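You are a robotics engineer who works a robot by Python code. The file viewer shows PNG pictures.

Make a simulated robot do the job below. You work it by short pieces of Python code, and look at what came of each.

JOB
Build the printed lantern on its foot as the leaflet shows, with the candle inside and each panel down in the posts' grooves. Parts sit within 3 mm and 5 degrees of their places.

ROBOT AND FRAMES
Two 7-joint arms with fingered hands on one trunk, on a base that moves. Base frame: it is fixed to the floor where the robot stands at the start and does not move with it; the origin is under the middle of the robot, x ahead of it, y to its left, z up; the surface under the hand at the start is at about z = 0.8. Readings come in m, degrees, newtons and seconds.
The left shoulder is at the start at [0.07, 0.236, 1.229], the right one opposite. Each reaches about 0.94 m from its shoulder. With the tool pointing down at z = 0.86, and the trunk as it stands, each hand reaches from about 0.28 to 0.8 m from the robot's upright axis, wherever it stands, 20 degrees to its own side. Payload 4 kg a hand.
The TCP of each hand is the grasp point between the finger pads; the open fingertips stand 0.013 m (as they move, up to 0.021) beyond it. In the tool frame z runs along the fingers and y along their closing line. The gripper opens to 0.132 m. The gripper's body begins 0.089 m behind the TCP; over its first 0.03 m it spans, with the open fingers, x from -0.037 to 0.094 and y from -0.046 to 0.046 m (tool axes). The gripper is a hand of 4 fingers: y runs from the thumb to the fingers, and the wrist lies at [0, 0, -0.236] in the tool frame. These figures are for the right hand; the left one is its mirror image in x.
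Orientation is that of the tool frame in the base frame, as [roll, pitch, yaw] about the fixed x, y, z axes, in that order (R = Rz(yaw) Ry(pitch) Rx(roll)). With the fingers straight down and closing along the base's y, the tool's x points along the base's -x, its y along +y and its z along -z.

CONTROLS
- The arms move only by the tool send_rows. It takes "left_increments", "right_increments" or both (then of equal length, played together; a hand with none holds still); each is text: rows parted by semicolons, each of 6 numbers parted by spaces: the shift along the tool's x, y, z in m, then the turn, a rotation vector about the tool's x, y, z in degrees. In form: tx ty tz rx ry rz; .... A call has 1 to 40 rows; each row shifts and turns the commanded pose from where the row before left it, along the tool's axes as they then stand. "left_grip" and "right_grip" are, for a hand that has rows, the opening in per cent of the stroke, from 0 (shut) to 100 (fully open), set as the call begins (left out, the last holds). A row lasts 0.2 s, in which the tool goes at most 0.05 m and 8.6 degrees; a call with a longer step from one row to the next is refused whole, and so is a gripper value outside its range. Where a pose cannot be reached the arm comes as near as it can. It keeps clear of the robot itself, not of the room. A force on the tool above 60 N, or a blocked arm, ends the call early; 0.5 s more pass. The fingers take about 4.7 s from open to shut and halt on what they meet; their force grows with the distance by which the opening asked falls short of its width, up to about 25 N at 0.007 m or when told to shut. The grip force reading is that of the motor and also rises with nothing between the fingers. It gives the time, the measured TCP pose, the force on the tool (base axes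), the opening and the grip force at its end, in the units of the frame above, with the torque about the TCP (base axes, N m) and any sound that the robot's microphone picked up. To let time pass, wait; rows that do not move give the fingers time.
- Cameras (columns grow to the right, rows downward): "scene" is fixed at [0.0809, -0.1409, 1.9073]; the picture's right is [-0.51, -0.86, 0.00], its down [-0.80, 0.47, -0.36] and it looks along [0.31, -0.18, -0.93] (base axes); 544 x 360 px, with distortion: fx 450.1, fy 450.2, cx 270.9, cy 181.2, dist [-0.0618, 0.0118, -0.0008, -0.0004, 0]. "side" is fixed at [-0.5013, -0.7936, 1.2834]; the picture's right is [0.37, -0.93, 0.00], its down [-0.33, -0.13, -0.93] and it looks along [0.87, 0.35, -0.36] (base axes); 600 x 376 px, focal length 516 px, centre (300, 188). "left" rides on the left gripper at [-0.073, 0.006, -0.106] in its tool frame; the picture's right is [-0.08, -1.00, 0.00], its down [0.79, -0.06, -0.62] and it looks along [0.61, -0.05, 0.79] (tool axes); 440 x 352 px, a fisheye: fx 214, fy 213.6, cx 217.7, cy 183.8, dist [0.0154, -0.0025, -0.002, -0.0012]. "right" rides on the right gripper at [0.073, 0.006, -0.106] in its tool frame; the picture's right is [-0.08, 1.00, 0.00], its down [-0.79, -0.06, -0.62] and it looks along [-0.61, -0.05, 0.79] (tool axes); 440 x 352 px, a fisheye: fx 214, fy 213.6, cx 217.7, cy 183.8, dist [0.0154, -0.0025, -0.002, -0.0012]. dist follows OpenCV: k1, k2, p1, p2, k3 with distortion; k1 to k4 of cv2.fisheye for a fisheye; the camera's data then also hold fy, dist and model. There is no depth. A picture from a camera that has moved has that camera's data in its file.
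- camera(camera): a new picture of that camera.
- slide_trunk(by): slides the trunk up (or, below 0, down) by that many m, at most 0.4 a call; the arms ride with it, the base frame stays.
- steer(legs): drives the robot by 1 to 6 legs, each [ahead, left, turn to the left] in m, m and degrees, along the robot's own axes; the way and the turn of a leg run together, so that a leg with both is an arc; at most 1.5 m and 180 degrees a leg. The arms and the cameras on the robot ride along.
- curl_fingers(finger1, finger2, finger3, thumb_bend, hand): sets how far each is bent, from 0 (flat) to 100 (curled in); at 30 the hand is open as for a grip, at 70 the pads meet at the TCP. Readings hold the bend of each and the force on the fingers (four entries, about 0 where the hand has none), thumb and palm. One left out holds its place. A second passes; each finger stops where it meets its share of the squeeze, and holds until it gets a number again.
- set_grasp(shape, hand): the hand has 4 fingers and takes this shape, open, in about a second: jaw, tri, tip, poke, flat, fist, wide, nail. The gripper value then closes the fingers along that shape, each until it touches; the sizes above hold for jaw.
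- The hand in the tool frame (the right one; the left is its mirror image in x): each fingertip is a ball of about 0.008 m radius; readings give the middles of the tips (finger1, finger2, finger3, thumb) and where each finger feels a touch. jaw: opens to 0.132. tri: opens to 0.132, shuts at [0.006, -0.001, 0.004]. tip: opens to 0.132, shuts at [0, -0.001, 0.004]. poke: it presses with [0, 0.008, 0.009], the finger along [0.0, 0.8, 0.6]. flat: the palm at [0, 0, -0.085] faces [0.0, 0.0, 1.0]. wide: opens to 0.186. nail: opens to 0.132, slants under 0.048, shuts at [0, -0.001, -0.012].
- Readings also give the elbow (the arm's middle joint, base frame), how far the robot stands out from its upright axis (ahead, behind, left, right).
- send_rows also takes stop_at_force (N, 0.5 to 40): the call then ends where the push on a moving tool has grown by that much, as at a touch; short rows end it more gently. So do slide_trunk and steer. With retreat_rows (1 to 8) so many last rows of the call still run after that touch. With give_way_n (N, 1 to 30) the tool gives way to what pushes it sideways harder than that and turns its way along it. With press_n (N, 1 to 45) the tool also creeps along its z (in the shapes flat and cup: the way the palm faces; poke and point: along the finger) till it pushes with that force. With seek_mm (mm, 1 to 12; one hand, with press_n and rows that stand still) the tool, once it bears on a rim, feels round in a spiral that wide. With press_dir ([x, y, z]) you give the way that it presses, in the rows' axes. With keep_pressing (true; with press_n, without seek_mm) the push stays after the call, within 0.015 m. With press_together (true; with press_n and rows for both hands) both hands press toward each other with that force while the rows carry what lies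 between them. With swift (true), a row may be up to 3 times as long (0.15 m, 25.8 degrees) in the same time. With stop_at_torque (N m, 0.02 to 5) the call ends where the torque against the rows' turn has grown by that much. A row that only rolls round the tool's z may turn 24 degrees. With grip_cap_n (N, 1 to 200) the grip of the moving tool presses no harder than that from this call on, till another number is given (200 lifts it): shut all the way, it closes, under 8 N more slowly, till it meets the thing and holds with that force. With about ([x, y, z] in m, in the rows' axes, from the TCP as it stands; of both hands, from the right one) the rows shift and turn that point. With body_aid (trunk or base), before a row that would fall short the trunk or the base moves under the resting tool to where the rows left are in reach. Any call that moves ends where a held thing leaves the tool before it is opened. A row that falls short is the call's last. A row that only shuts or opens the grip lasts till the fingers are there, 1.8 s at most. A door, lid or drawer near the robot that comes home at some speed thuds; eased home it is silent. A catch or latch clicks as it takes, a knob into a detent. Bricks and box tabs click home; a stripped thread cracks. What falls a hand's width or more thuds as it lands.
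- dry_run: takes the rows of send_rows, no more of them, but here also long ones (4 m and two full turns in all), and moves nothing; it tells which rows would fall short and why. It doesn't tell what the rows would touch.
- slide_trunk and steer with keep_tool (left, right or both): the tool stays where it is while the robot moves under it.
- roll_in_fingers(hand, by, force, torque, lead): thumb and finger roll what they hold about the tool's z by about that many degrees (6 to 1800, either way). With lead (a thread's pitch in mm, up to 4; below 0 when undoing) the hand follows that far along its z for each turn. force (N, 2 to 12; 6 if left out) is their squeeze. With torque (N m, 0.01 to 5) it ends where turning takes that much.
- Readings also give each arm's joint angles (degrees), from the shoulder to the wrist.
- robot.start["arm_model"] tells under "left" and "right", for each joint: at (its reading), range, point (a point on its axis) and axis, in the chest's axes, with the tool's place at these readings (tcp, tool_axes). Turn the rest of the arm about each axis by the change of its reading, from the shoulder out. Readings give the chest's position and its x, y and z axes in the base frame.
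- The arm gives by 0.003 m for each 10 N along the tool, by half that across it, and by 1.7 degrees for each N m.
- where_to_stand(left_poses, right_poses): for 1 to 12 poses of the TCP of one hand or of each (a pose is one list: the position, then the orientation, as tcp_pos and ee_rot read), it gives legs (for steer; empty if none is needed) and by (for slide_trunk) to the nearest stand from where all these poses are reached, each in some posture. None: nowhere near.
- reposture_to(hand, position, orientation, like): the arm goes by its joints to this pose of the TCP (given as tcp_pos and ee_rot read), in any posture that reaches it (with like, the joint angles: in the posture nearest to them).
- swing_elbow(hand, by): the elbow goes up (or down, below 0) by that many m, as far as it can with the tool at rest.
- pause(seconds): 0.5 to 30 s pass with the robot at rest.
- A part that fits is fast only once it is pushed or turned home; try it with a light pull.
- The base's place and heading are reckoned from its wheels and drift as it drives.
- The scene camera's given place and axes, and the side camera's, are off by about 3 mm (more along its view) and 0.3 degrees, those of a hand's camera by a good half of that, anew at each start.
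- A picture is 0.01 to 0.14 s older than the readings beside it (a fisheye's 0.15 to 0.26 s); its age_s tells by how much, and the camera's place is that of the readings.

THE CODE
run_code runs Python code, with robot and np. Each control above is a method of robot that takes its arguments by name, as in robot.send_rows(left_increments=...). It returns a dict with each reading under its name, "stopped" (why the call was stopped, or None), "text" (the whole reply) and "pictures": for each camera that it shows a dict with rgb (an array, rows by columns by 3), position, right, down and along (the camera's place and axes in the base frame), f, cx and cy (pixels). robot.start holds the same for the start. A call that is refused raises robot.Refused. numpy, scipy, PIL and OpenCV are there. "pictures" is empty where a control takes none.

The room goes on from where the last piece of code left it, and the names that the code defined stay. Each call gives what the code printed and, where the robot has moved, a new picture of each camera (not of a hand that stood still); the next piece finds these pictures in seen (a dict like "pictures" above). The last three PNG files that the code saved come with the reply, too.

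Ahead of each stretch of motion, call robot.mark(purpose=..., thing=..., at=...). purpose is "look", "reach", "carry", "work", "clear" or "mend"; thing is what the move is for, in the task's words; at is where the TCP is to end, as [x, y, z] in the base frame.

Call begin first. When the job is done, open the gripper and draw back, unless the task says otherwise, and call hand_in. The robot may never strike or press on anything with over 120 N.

Request:
begin()

```text
The code runs in /workdir/runs/start0.
t: 0.0
left_tcp_pos: [0.5175, -0.0288, 1.0828]
left_ee_rot: [180.0, -0.1, -180.0]
left_ft_force: [0.3, -0.3, 0.4]
left_wrist_torque: [-0.01, 0.02, 0.01]
left_width: 0.1318
left_grasp_force: 0.1
left_shape: jaw
left_bend: [30.0, 30.0, 30.0, 30.0]
left_finger forces: [0.0, 0.1, 0.0, 0.1, 0.1, 0.0]
left_fingertips: [[-0.0224, 0.0737, 0.0048], [0.0002, 0.0745, 0.0048], [0.0234, 0.0744, 0.005], [0.0, -0.076, 0.0047]]
left_joint angles: [120.1, 4.2, -102.2, 83.9, -83.7, 30.8, -101.8]
left_elbow: [0.3753, 0.2282, 1.3966]
right_tcp_pos: [0.3907, -0.5465, 1.1029]
right_ee_rot: [-180.0, 0.0, -179.9]
right_ft_force: [-0.1, -0.4, 0.0]
right_wrist_torque: [0.03, 0.01, 0.02]
right_width: 0.1317
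right_grasp_force: 0.1
right_shape: jaw
right_bend: [30.0, 30.0, 30.0, 30.0]
right_finger forces: [0.0, 0.0, 0.0, 0.0, 0.1, 0.0]
right_fingertips: [[0.0226, 0.0741, 0.0052], [-0.0004, 0.0731, 0.0045], [-0.0232, 0.0745, 0.0059], [0.0005, -0.0748, 0.004]]
right_joint angles: [1.6, 122.4, -0.1, 102.4, -83.9, 31.9, 13.7]
right_elbow: [0.0945, -0.5315, 1.4147]
trunk travel left (down, up): [-0.708, 0.232]
robot x, y, heading: [-0.0023, -0.0016, -0.0]
stands out: [0.617, 0.288, 0.301, 0.634]
chest position: [0.0035, -0.0021, 1.2289]
chest axes: [[1.0, 0.0, -0.003], [0.0, 1.0, 0.002], [0.003, -0.002, 1.0]]
at 0 s; pictures: scene, right, left, side
```

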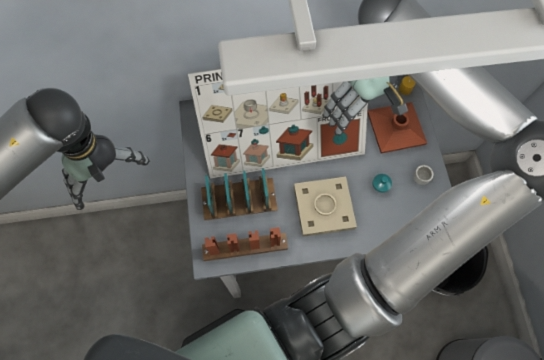

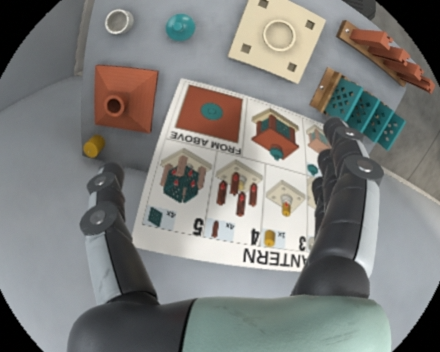

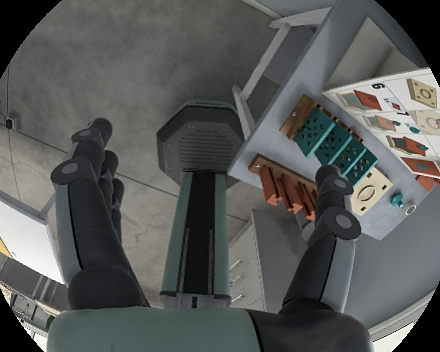

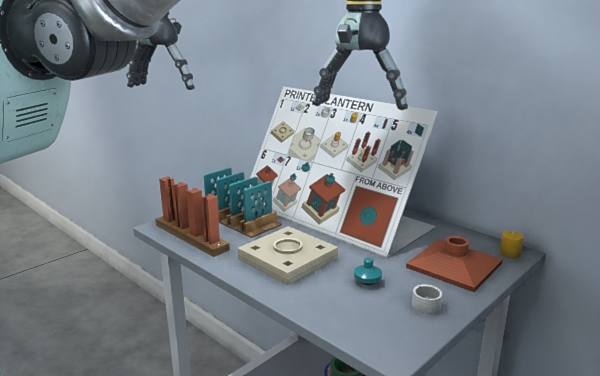

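```python
from PIL import Image
import cv2, os
print(os.getcwd())
print(robot.start.keys())
P=robot.start['pictures']
for k,v in P.items():
    print(k,{a:(b if a!='rgb' else b.shape) for a,b in v.items()})
def up(rgb,name,box=None,s=3):
    im=Image.fromarray(rgb)
    if box: im=im.crop(box)
    im=im.resize((int(im.width*s),int(im.height*s)),Image.LANCZOS); im.save(name)
up(P['side']['rgb'],'a.png',(240,70,460,270),6)
up(P['scene']['rgb'],'b.png',(170,50,460,300),5)
up(P['right']['rgb'],'c.png',(60,0,440,290),4)
print(robot.start['arm_model'])
```

```text
/workdir/runs/start0
dict_keys(['stopped', 'text', 't', 'left_tcp_pos', 'left_ee_rot', 'left_ft_force', 'left_wrist_torque', 'left_width', 'left_grasp_force', 'left_shape', 'left_bend', 'left_finger forces', 'left_fingertips', 'left_joint angles', 'left_elbow', 'right_tcp_pos', 'right_ee_rot', 'right_ft_force', 'right_wrist_torque', 'right_width', 'right_grasp_force', 'right_shape', 'right_bend', 'right_finger forces', 'right_fingertips', 'right_joint angles', 'right_elbow', 'trunk travel left (down, up)', 'robot x, y, heading', 'stands out', 'chest position', 'chest axes', 'pictures', 'arm_model'])
scene {'position': array([ 0.0809, -0.1409,  1.9073]), 'right': array([-0.5083, -0.8612,  0.    ]), 'down': array([-0.8041,  0.4746, -0.3581]), 'along': array([ 0.3084, -0.182 , -0.9337]), 'f': 450.1, 'cx': 270.9, 'cy': 181.2, 'fy': 450.2, 'dist': array([-0.0618,  0.0118, -0.0008, -0.0004,  0.    ]), 'model': 'radial', 'age_s': 0.039, 'rgb': (360, 544, 3)}
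right {'position': array([ 0.3178, -0.542 ,  1.2106]), 'right': array([0.0768, 0.997 , 0.0018]), 'down': array([ 0.7854, -0.0617,  0.6159]), 'along': array([ 0.6142, -0.0459, -0.7878]), 'f': 214.0, 'cx': 217.7, 'cy': 183.8, 'fy': 213.6, 'dist': array([ 0.0154, -0.0025, -0.002 , -0.0012]), 'model': 'fisheye', 'age_s': 0.239, 'rgb': (352, 440, 3)}
left {'position': array([ 0.5894, -0.0218,  1.1889]), 'right': array([ 0.0766, -0.9971, -0.0012]), 'down': array([-0.7844, -0.061 ,  0.6172]), 'along': array([-0.6154, -0.0463, -0.7868]), 'f': 214.0, 'cx': 217.7, 'cy': 183.8, 'fy': 213.6, 'dist': array([ 0.0154, -0.0025, -0.002 , -0.0012]), 'model': 'fisheye', 'age_s': 0.241, 'rgb': (352, 440, 3)}
side {'position': array([-0.5013, -0.7936,  1.2834]), 'right': array([ 0.3749, -0.9271,  0.    ]), 'down': array([-0.3301, -0.1335, -0.9345]), 'along': array([ 0.8663,  0.3503, -0.3561]), 'f': 516.5, 'cx': 300.0, 'cy': 188.0, 'age_s': 0.034, 'rgb': (376, 600, 3)}
{'left': {'at': [120.11, 4.22, -102.23, 83.91, -83.66, 30.79, -101.81], 'range': [[-66.0, 170.0], [-23.0, 147.0], [-147.0, 147.0], [2.0, 144.0], [-84.0, 84.0], [-115.0, 115.0], [-172.0, 172.0]], 'point': [[0.0663, 0.1647, 0.0002], [0.0663, 0.238, 0.0], [0.1561, 0.2457, 0.0524], [0.3708, 0.2333, 0.1701], [0.4697, -0.0306, 0.1609], [0.5094, -0.0225, 0.0936], [0.5096, -0.0227, 0.0386]], 'axis': [[0.0, -1.0, 0.002], [-0.5042, 0.0017, 0.8636], [-0.8612, -0.0746, -0.5027], [0.4793, 0.2095, -0.8523], [-0.8385, -0.1775, -0.5152], [-0.2048, 0.9788, -0.004], [-0.0046, 0.0031, 1.0]], 'slides': [False, False, False, False, False, False, False], 'tcp': [0.5104, -0.0233, -0.1427], 'tool_axes': [[-1.0, 0.0, -0.0046], [0.0, 1.0, -0.0031], [0.0046, -0.0031, -1.0]]}, 'right': {'at': [1.63, 122.42, -0.1, 102.4, -83.88, 31.86, 13.66], 'range': [[-66.0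, 170.0], [-23.0, 147.0], [-147.0, 147.0], [2.0, 144.0], [-84.0, 84.0], [-115.0, 115.0], [-172.0, 172.0]], 'point': [[0.0663, -0.1598, 0.0008], [0.0663, -0.233, 0.0009], [0.0646, -0.3209, 0.057], [0.0918, -0.5259, 0.1886], [0.3726, -0.5013, 0.1812], [0.3827, -0.5418, 0.1147], [0.383, -0.5419, 0.0597]], 'axis': [[0.0, -1.0, 0.002], [-0.9995, -0.0001, -0.0315], [-0.0169, -0.843, 0.5376], [-0.0248, 0.5378, 0.8427], [0.1981, -0.8236, 0.5315], [0.9716, 0.2365, 0.0043], [0.0052, -0.0031, -1.0]], 'slides': [False, False, False, False, False, False, False], 'tcp': [0.3839, -0.5425, -0.1216], 'tool_axes': [[-1.0, -0.0003, -0.0052], [-0.0003, 1.0, -0.0031], [0.0052, -0.0031, -1.0]]}}
at 0 s; pictures: a.png, b.png, c.png
```

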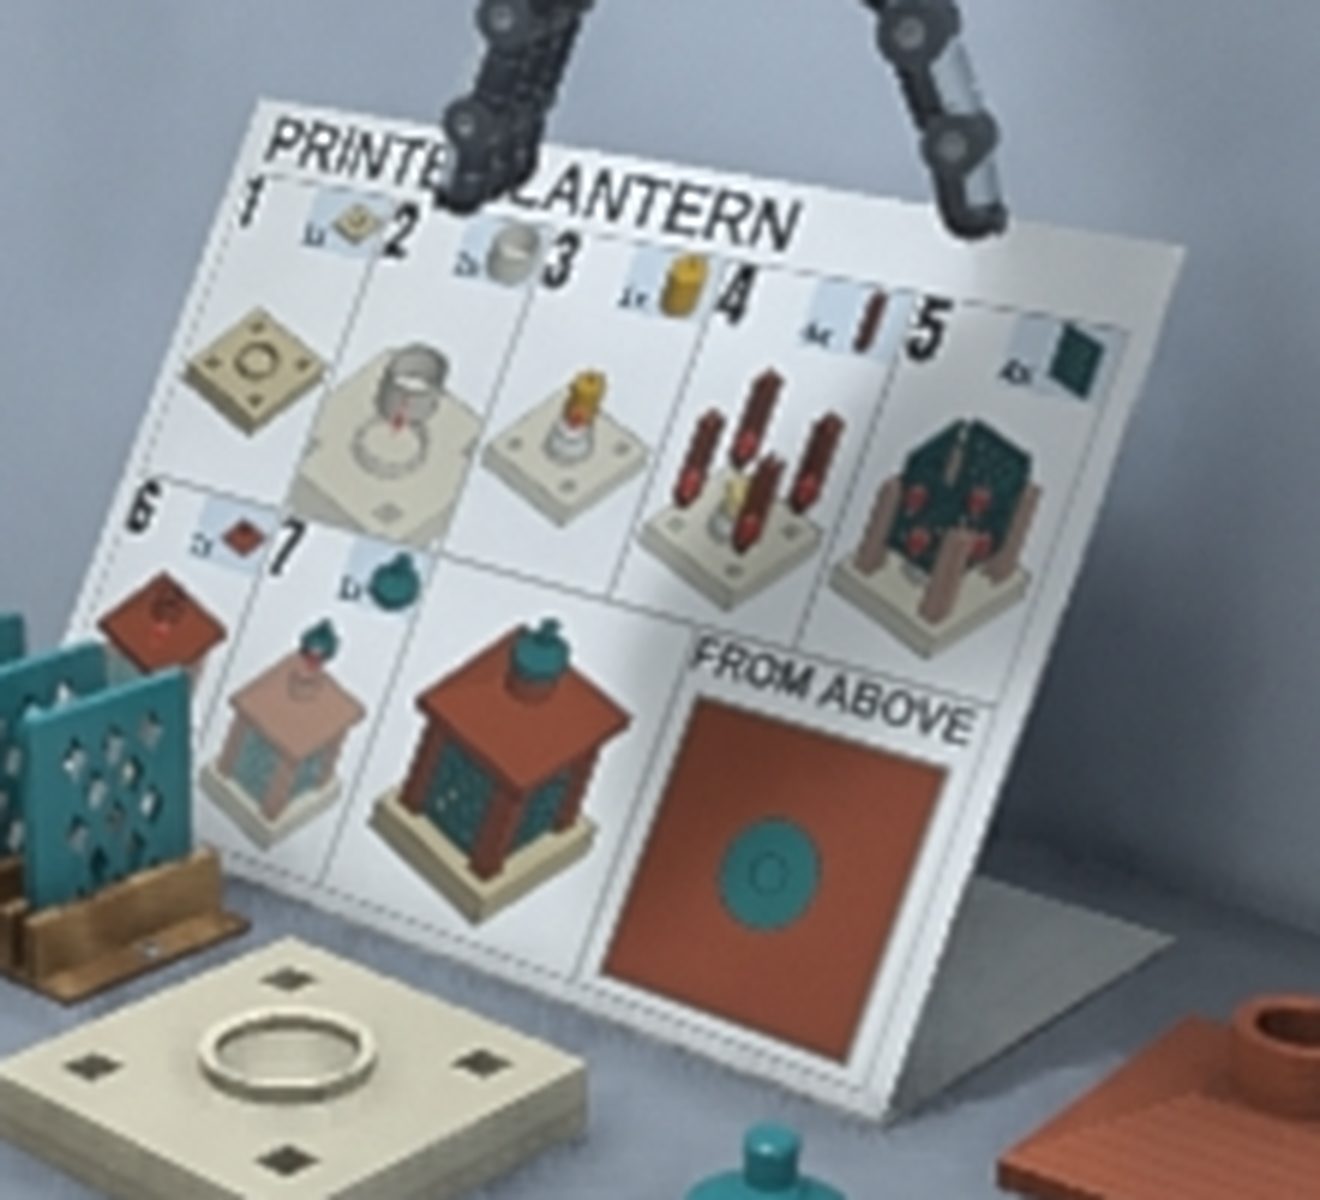

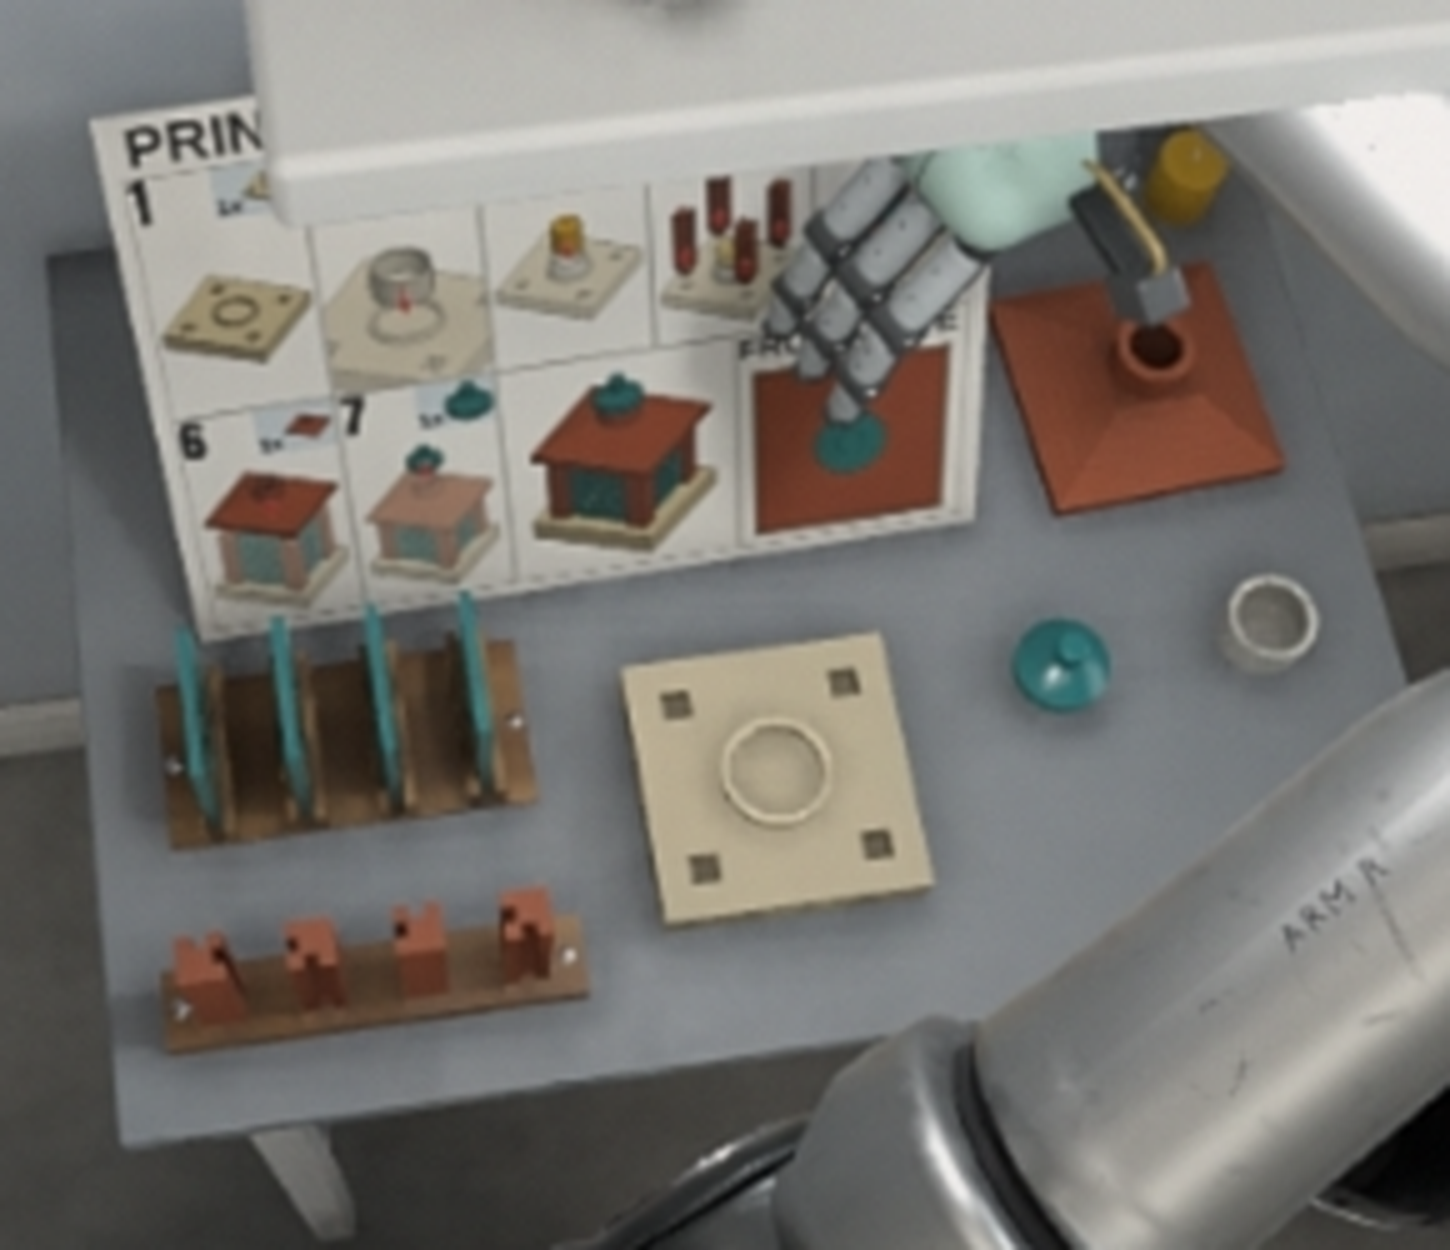

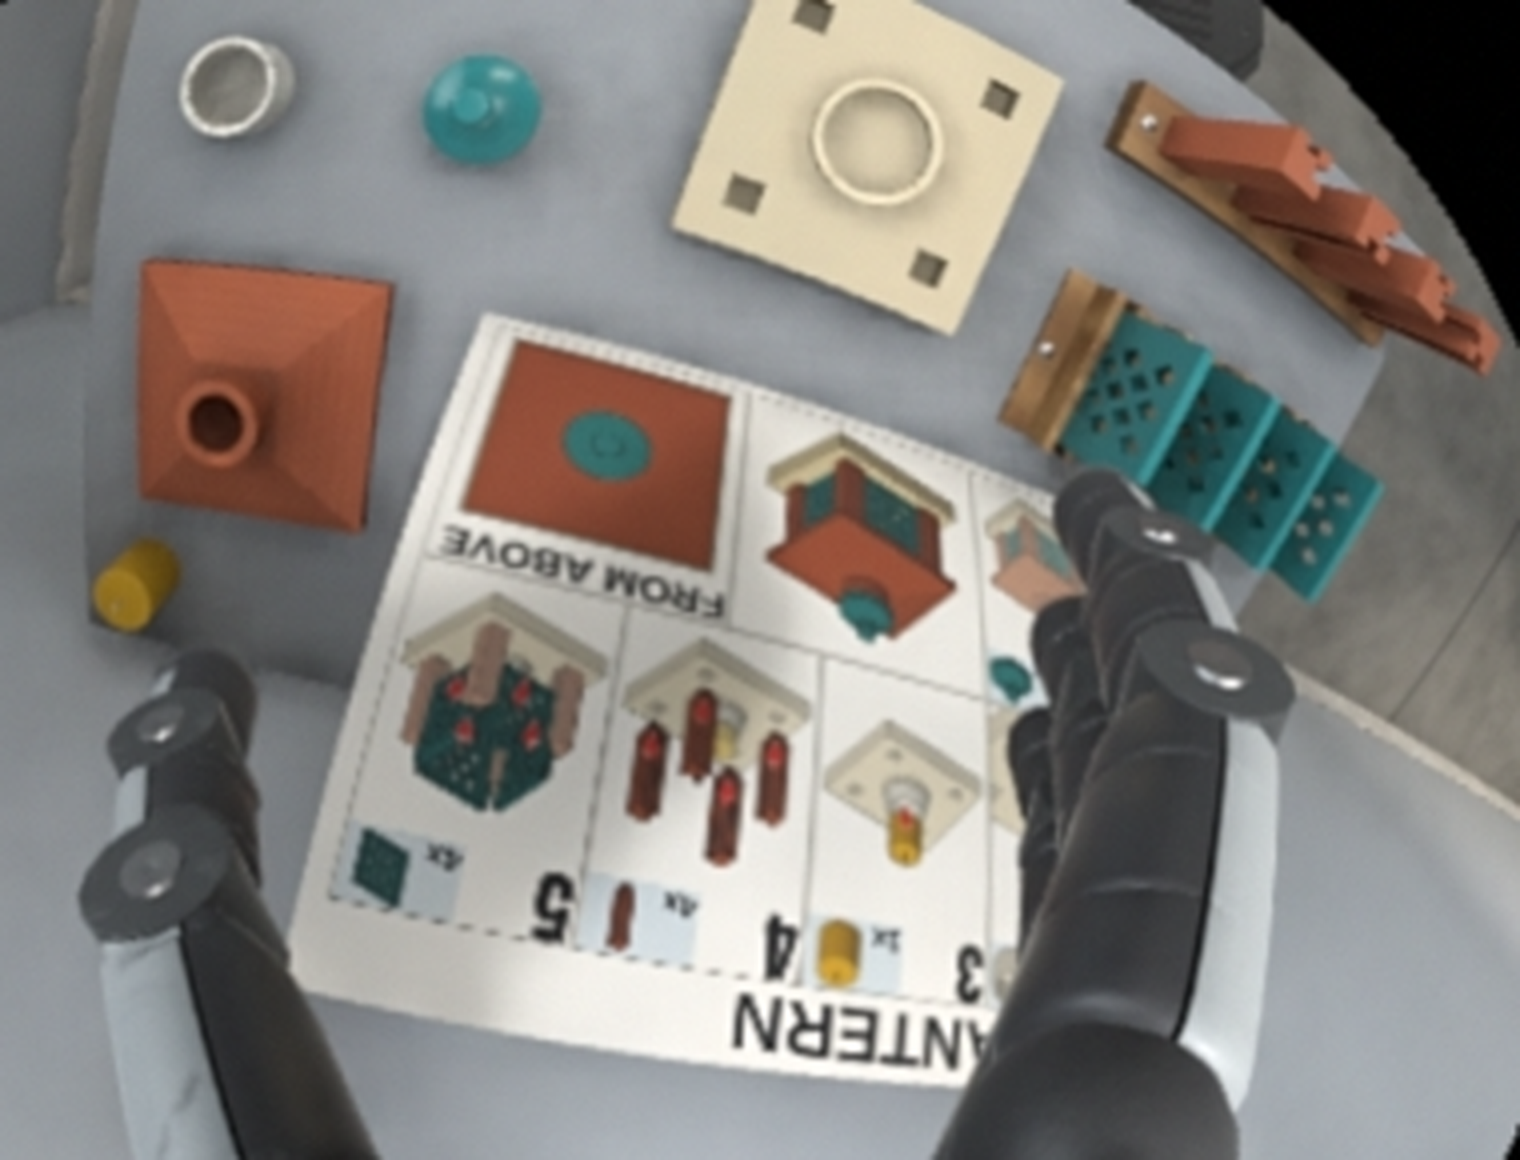

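```python
from scipy.spatial.transform import Rotation as Rot
from scipy.optimize import least_squares
def Rcam(c):
    R=np.array([c['right'],c['down'],c['along']],float)
    u,s,vt=np.linalg.svd(R); return u@vt
def proj(c,X):
    X=np.asarray(X,float); sh=X.shape[:-1]
    p=(X.reshape(-1,3)-c['position'])@Rcam(c).T
    fx=c['f']; fy=c.get('fy',fx); m=c.get('model')
    if m=='fisheye':
        r=np.hypot(p[:,0],p[:,1]); th=np.arctan2(r,p[:,2]); k=c['dist']
        td=th*(1+k[0]*th**2+k[1]*th**4+k[2]*th**6+k[3]*th**8)
        s=td/np.maximum(r,1e-12); x=p[:,0]*s; y=p[:,1]*s
    else:
        x=p[:,0]/p[:,2]; y=p[:,1]/p[:,2]
        if m=='radial':
            k1,k2,p1,p2,k3=c['dist']; r2=x*x+y*y; g=1+k1*r2+k2*r2**2+k3*r2**3
            x,y=x*g+2*p1*x*y+p2*(r2+2*x*x), y*g+p1*(r2+2*y*y)+2*p2*x*y
    return np.stack([fx*x+c['cx'],fy*y+c['cy']],-1).reshape(sh+(2,))
def ray(c,uv):
    fx=c['f']; fy=c.get('fy',fx); m=c.get('model')
    xd=(uv[0]-c['cx'])/fx; yd=(uv[1]-c['cy'])/fy
    if m=='fisheye':
        td=np.hypot(xd,yd); th=td; k=c['dist']
        for i in range(30): th=td/(1+k[0]*th**2+k[1]*th**4+k[2]*th**6+k[3]*th**8)
        d=np.array([xd/td*np.sin(th),yd/td*np.sin(th),np.cos(th)])
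    else:
        x,y=xd,yd
        if m=='radial':
            k1,k2,p1,p2,k3=c['dist']
            for i in range(30):
                r2=x*x+y*y; g=1+k1*r2+k2*r2**2+k3*r2**3
                x,y=(xd-2*p1*x*y-p2*(r2+2*x*x))/g,(yd-p1*(r2+2*y*y)-2*p2*x*y)/g
        d=np.array([x,y,1.]); d/=np.linalg.norm(d)
    return Rcam(c).T@d
def onz(c,uv,z):
    d=ray(c,uv); return c['position']+d*(z-c['position'][2])/d[2]
def tri(obs):
    A=np.zeros((3,3)); b=np.zeros(3)
    for c,uv in obs:
        d=ray(c,uv); M=np.eye(3)-np.outer(d,d); A+=M; b+=M@c['position']
    X=np.linalg.solve(A,b)
    r=least_squares(lambda X:np.concatenate([proj(c,X)-uv for c,uv in obs]),X)
    return r.x, r.fun
from PIL import ImageDraw
def zoom(c,name,box,s=8,pts=None,lines=None,grid=10):
    rgb=c['rgb'] if isinstance(c,dict) else c
    x0,y0,x1,y1=box
    im=Image.fromarray(rgb).crop(box).resize((int((x1-x0)*s),int((y1-y0)*s)),Image.BICUBIC)
    d=ImageDraw.Draw(im)
    T=lambda p:((p[0]-x0+0.5)*s,(p[1]-y0+0.5)*s)
    if grid:
        for x in range(-(-x0//grid)*grid,x1,grid):
            u=T((x,0))[0]; d.line([(u,0),(u,8)],fill='yellow'); d.text((u+2,8),str(x),fill='yellow')
        for y in range(-(-y0//grid)*grid,y1,grid):
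            v=T((0,y))[1]; d.line([(0,v),(8,v)],fill='yellow'); d.text((10,v-5),str(y),fill='yellow')
    if pts is not None:
        for p in pts:
            u,v=T(p); d.line([(u-4,v),(u+4,v)],fill='lime'); d.line([(u,v-4),(u,v+4)],fill='lime')
    if lines is not None:
        for L in lines: d.line([T(p) for p in L],fill='lime',width=1)
    if name: im.save(name)
    return im
np.set_printoptions(precision=4,suppress=True,linewidth=150)
P0=P
zoom(P['side'],'a.png',(140,155,350,295),7)
zoom(P['scene'],'b.png',(190,160,370,275),8)
zoom(P['left'],'c.png',(235,80,440,245),7)
```

```text
at 0 s; pictures: a.png, b.png, c.png
```

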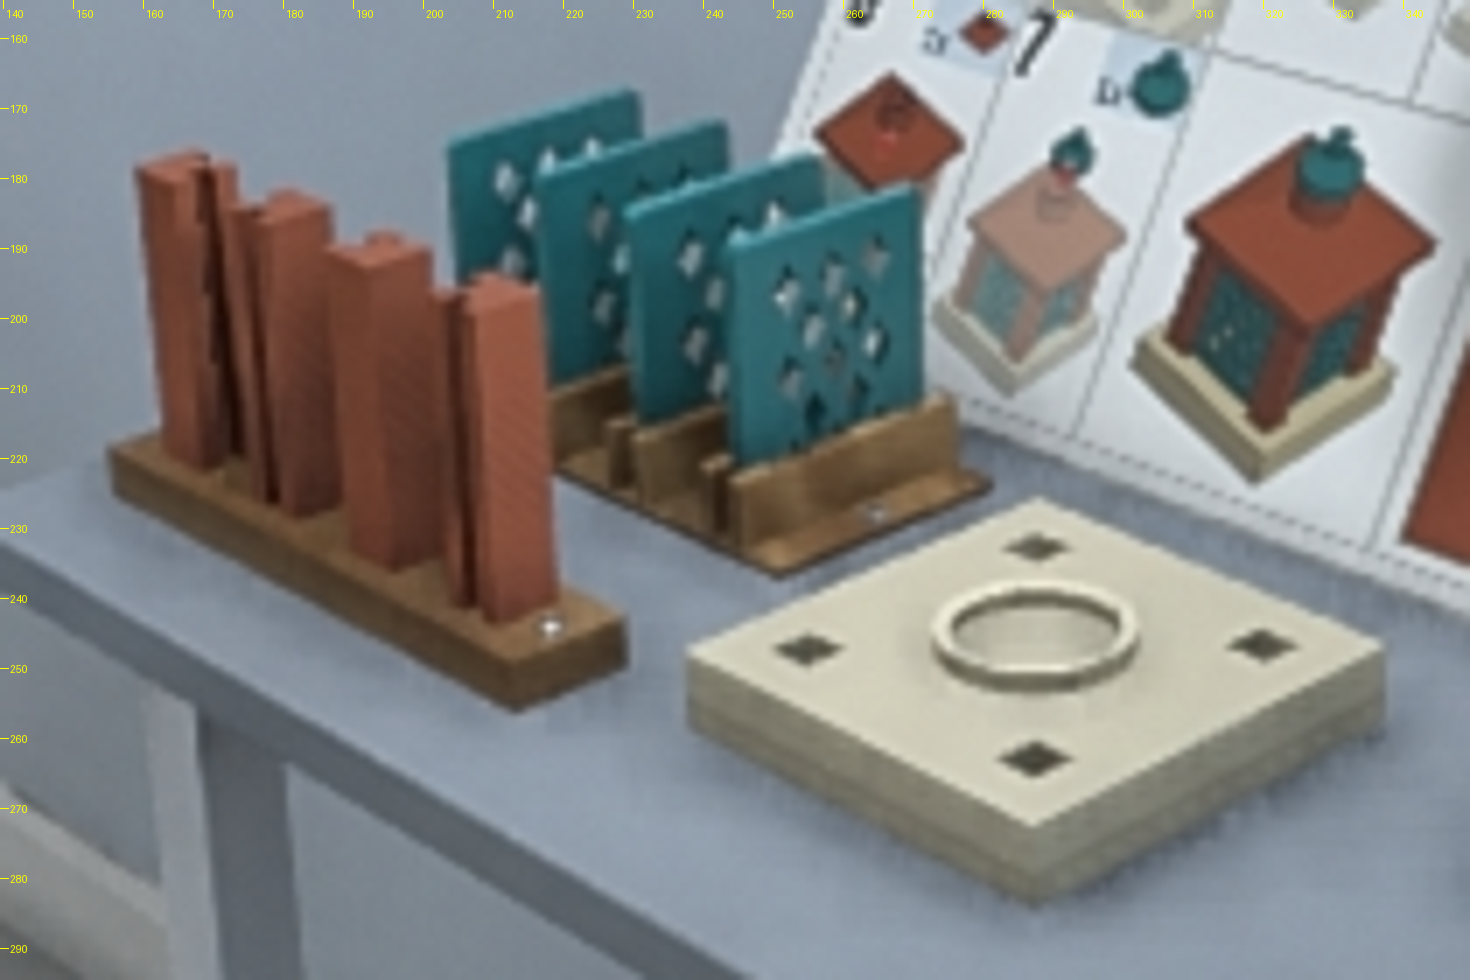

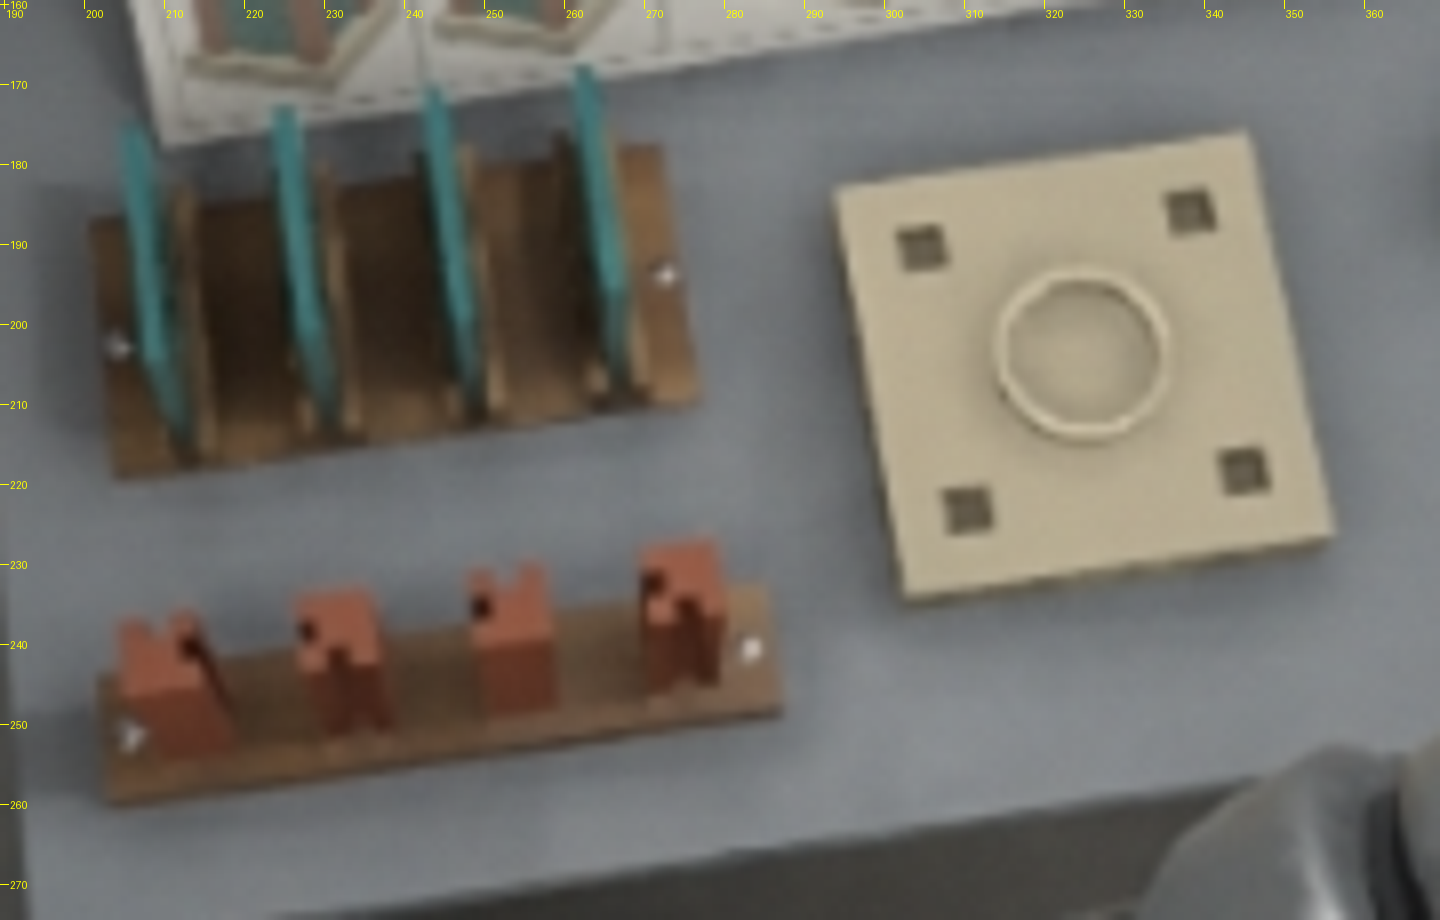

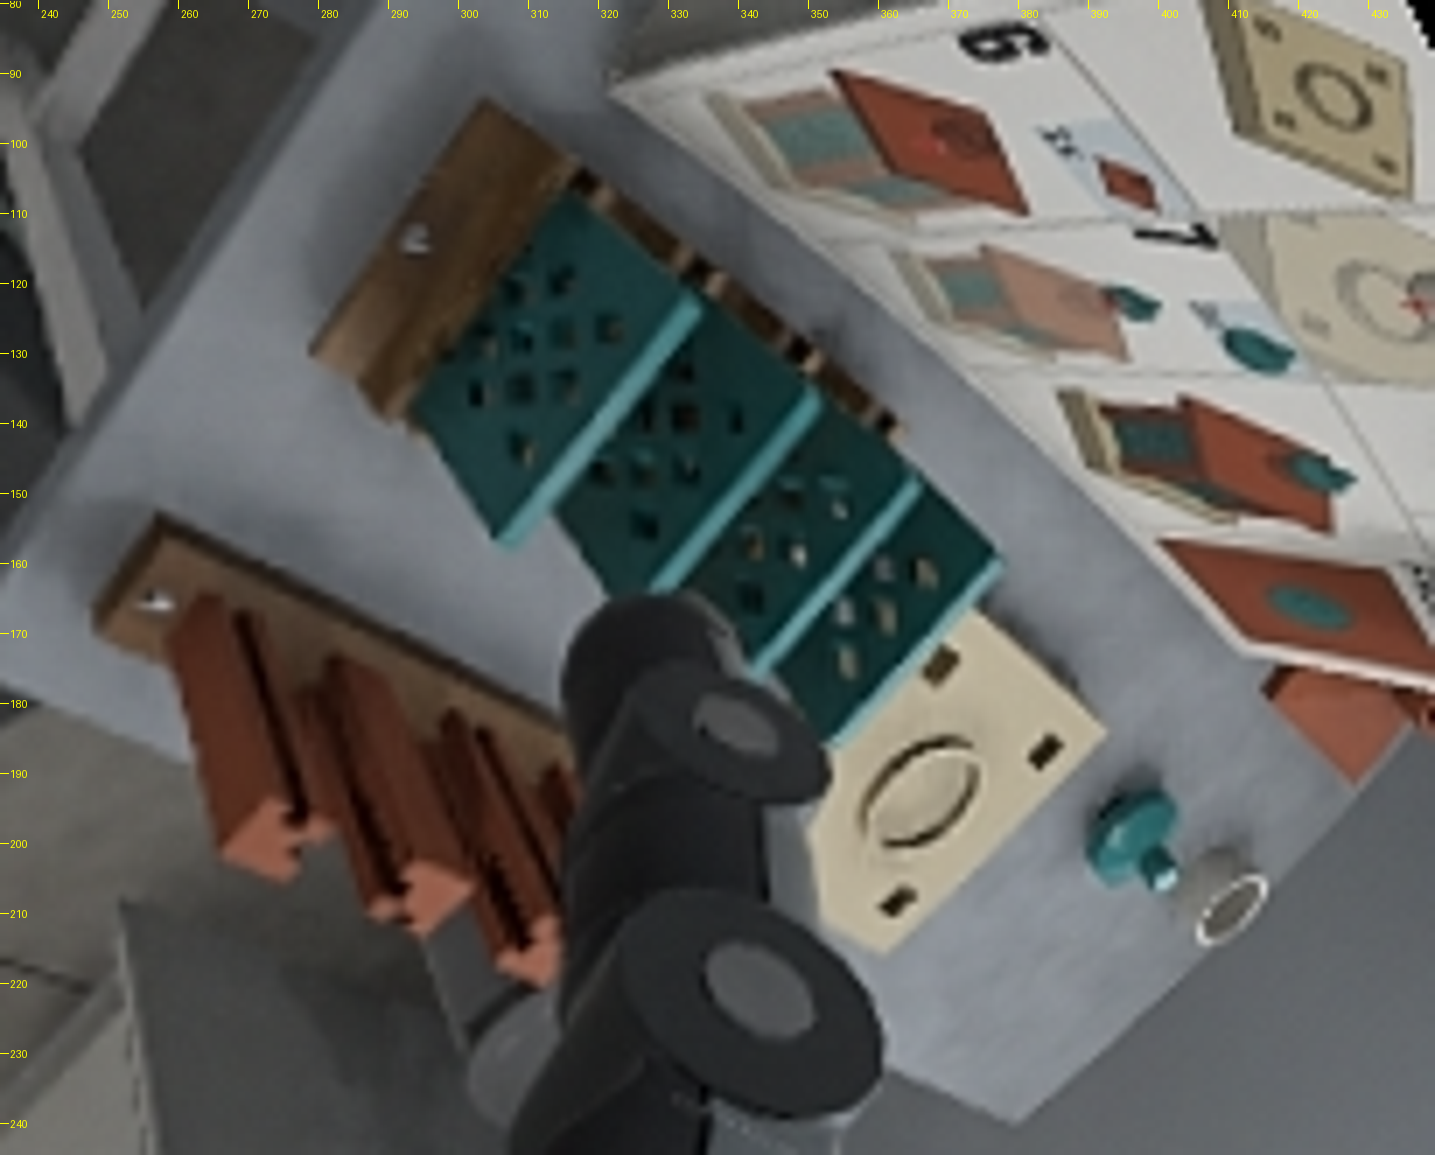

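```python
def snap(name,n=6):
    L=[robot.camera(camera=name) for i in range(n)]
    c=dict(L[-1]['pictures'][name])
    A=np.stack([l['pictures'][name]['rgb'].astype(float) for l in L])
    c['rgbf']=A.mean(0); c['rgb']=np.clip(np.round(A.mean(0)),0,255).astype(np.uint8); c['sd']=A.std(0).mean()
    c['read']={k:v for k,v in L[-1].items() if k!='pictures'}
    return c
S0={k:snap(k) for k in ['scene','side','right','left']}
for k,c in S0.items(): print(k,c['sd'],c['position'],c['along'])
print(S0['right']['read'])
zoom(S0['side'],'a.png',(340,220,550,330),7)
zoom(S0['scene'],'b.png',(350,60,460,210),8)
zoom(S0['right'],'c.png',(215,0,440,160),7)
```

```text
scene 0.6638218097779808 [ 0.0809 -0.1409  1.9073] [ 0.3084 -0.182  -0.9337]
side 0.6725270222825811 [-0.5013 -0.7936  1.2834] [ 0.8663  0.3503 -0.3561]
right 2.6073537677526564 [ 0.3178 -0.542   1.2106] [ 0.6142 -0.0459 -0.7878]
left 4.356537326698158 [ 0.5894 -0.0218  1.1889] [-0.6154 -0.0463 -0.7868]
{'stopped': None, 'text': 'taken', 'taken': ''}
at 0 s; pictures: a.png, b.png, c.png
```

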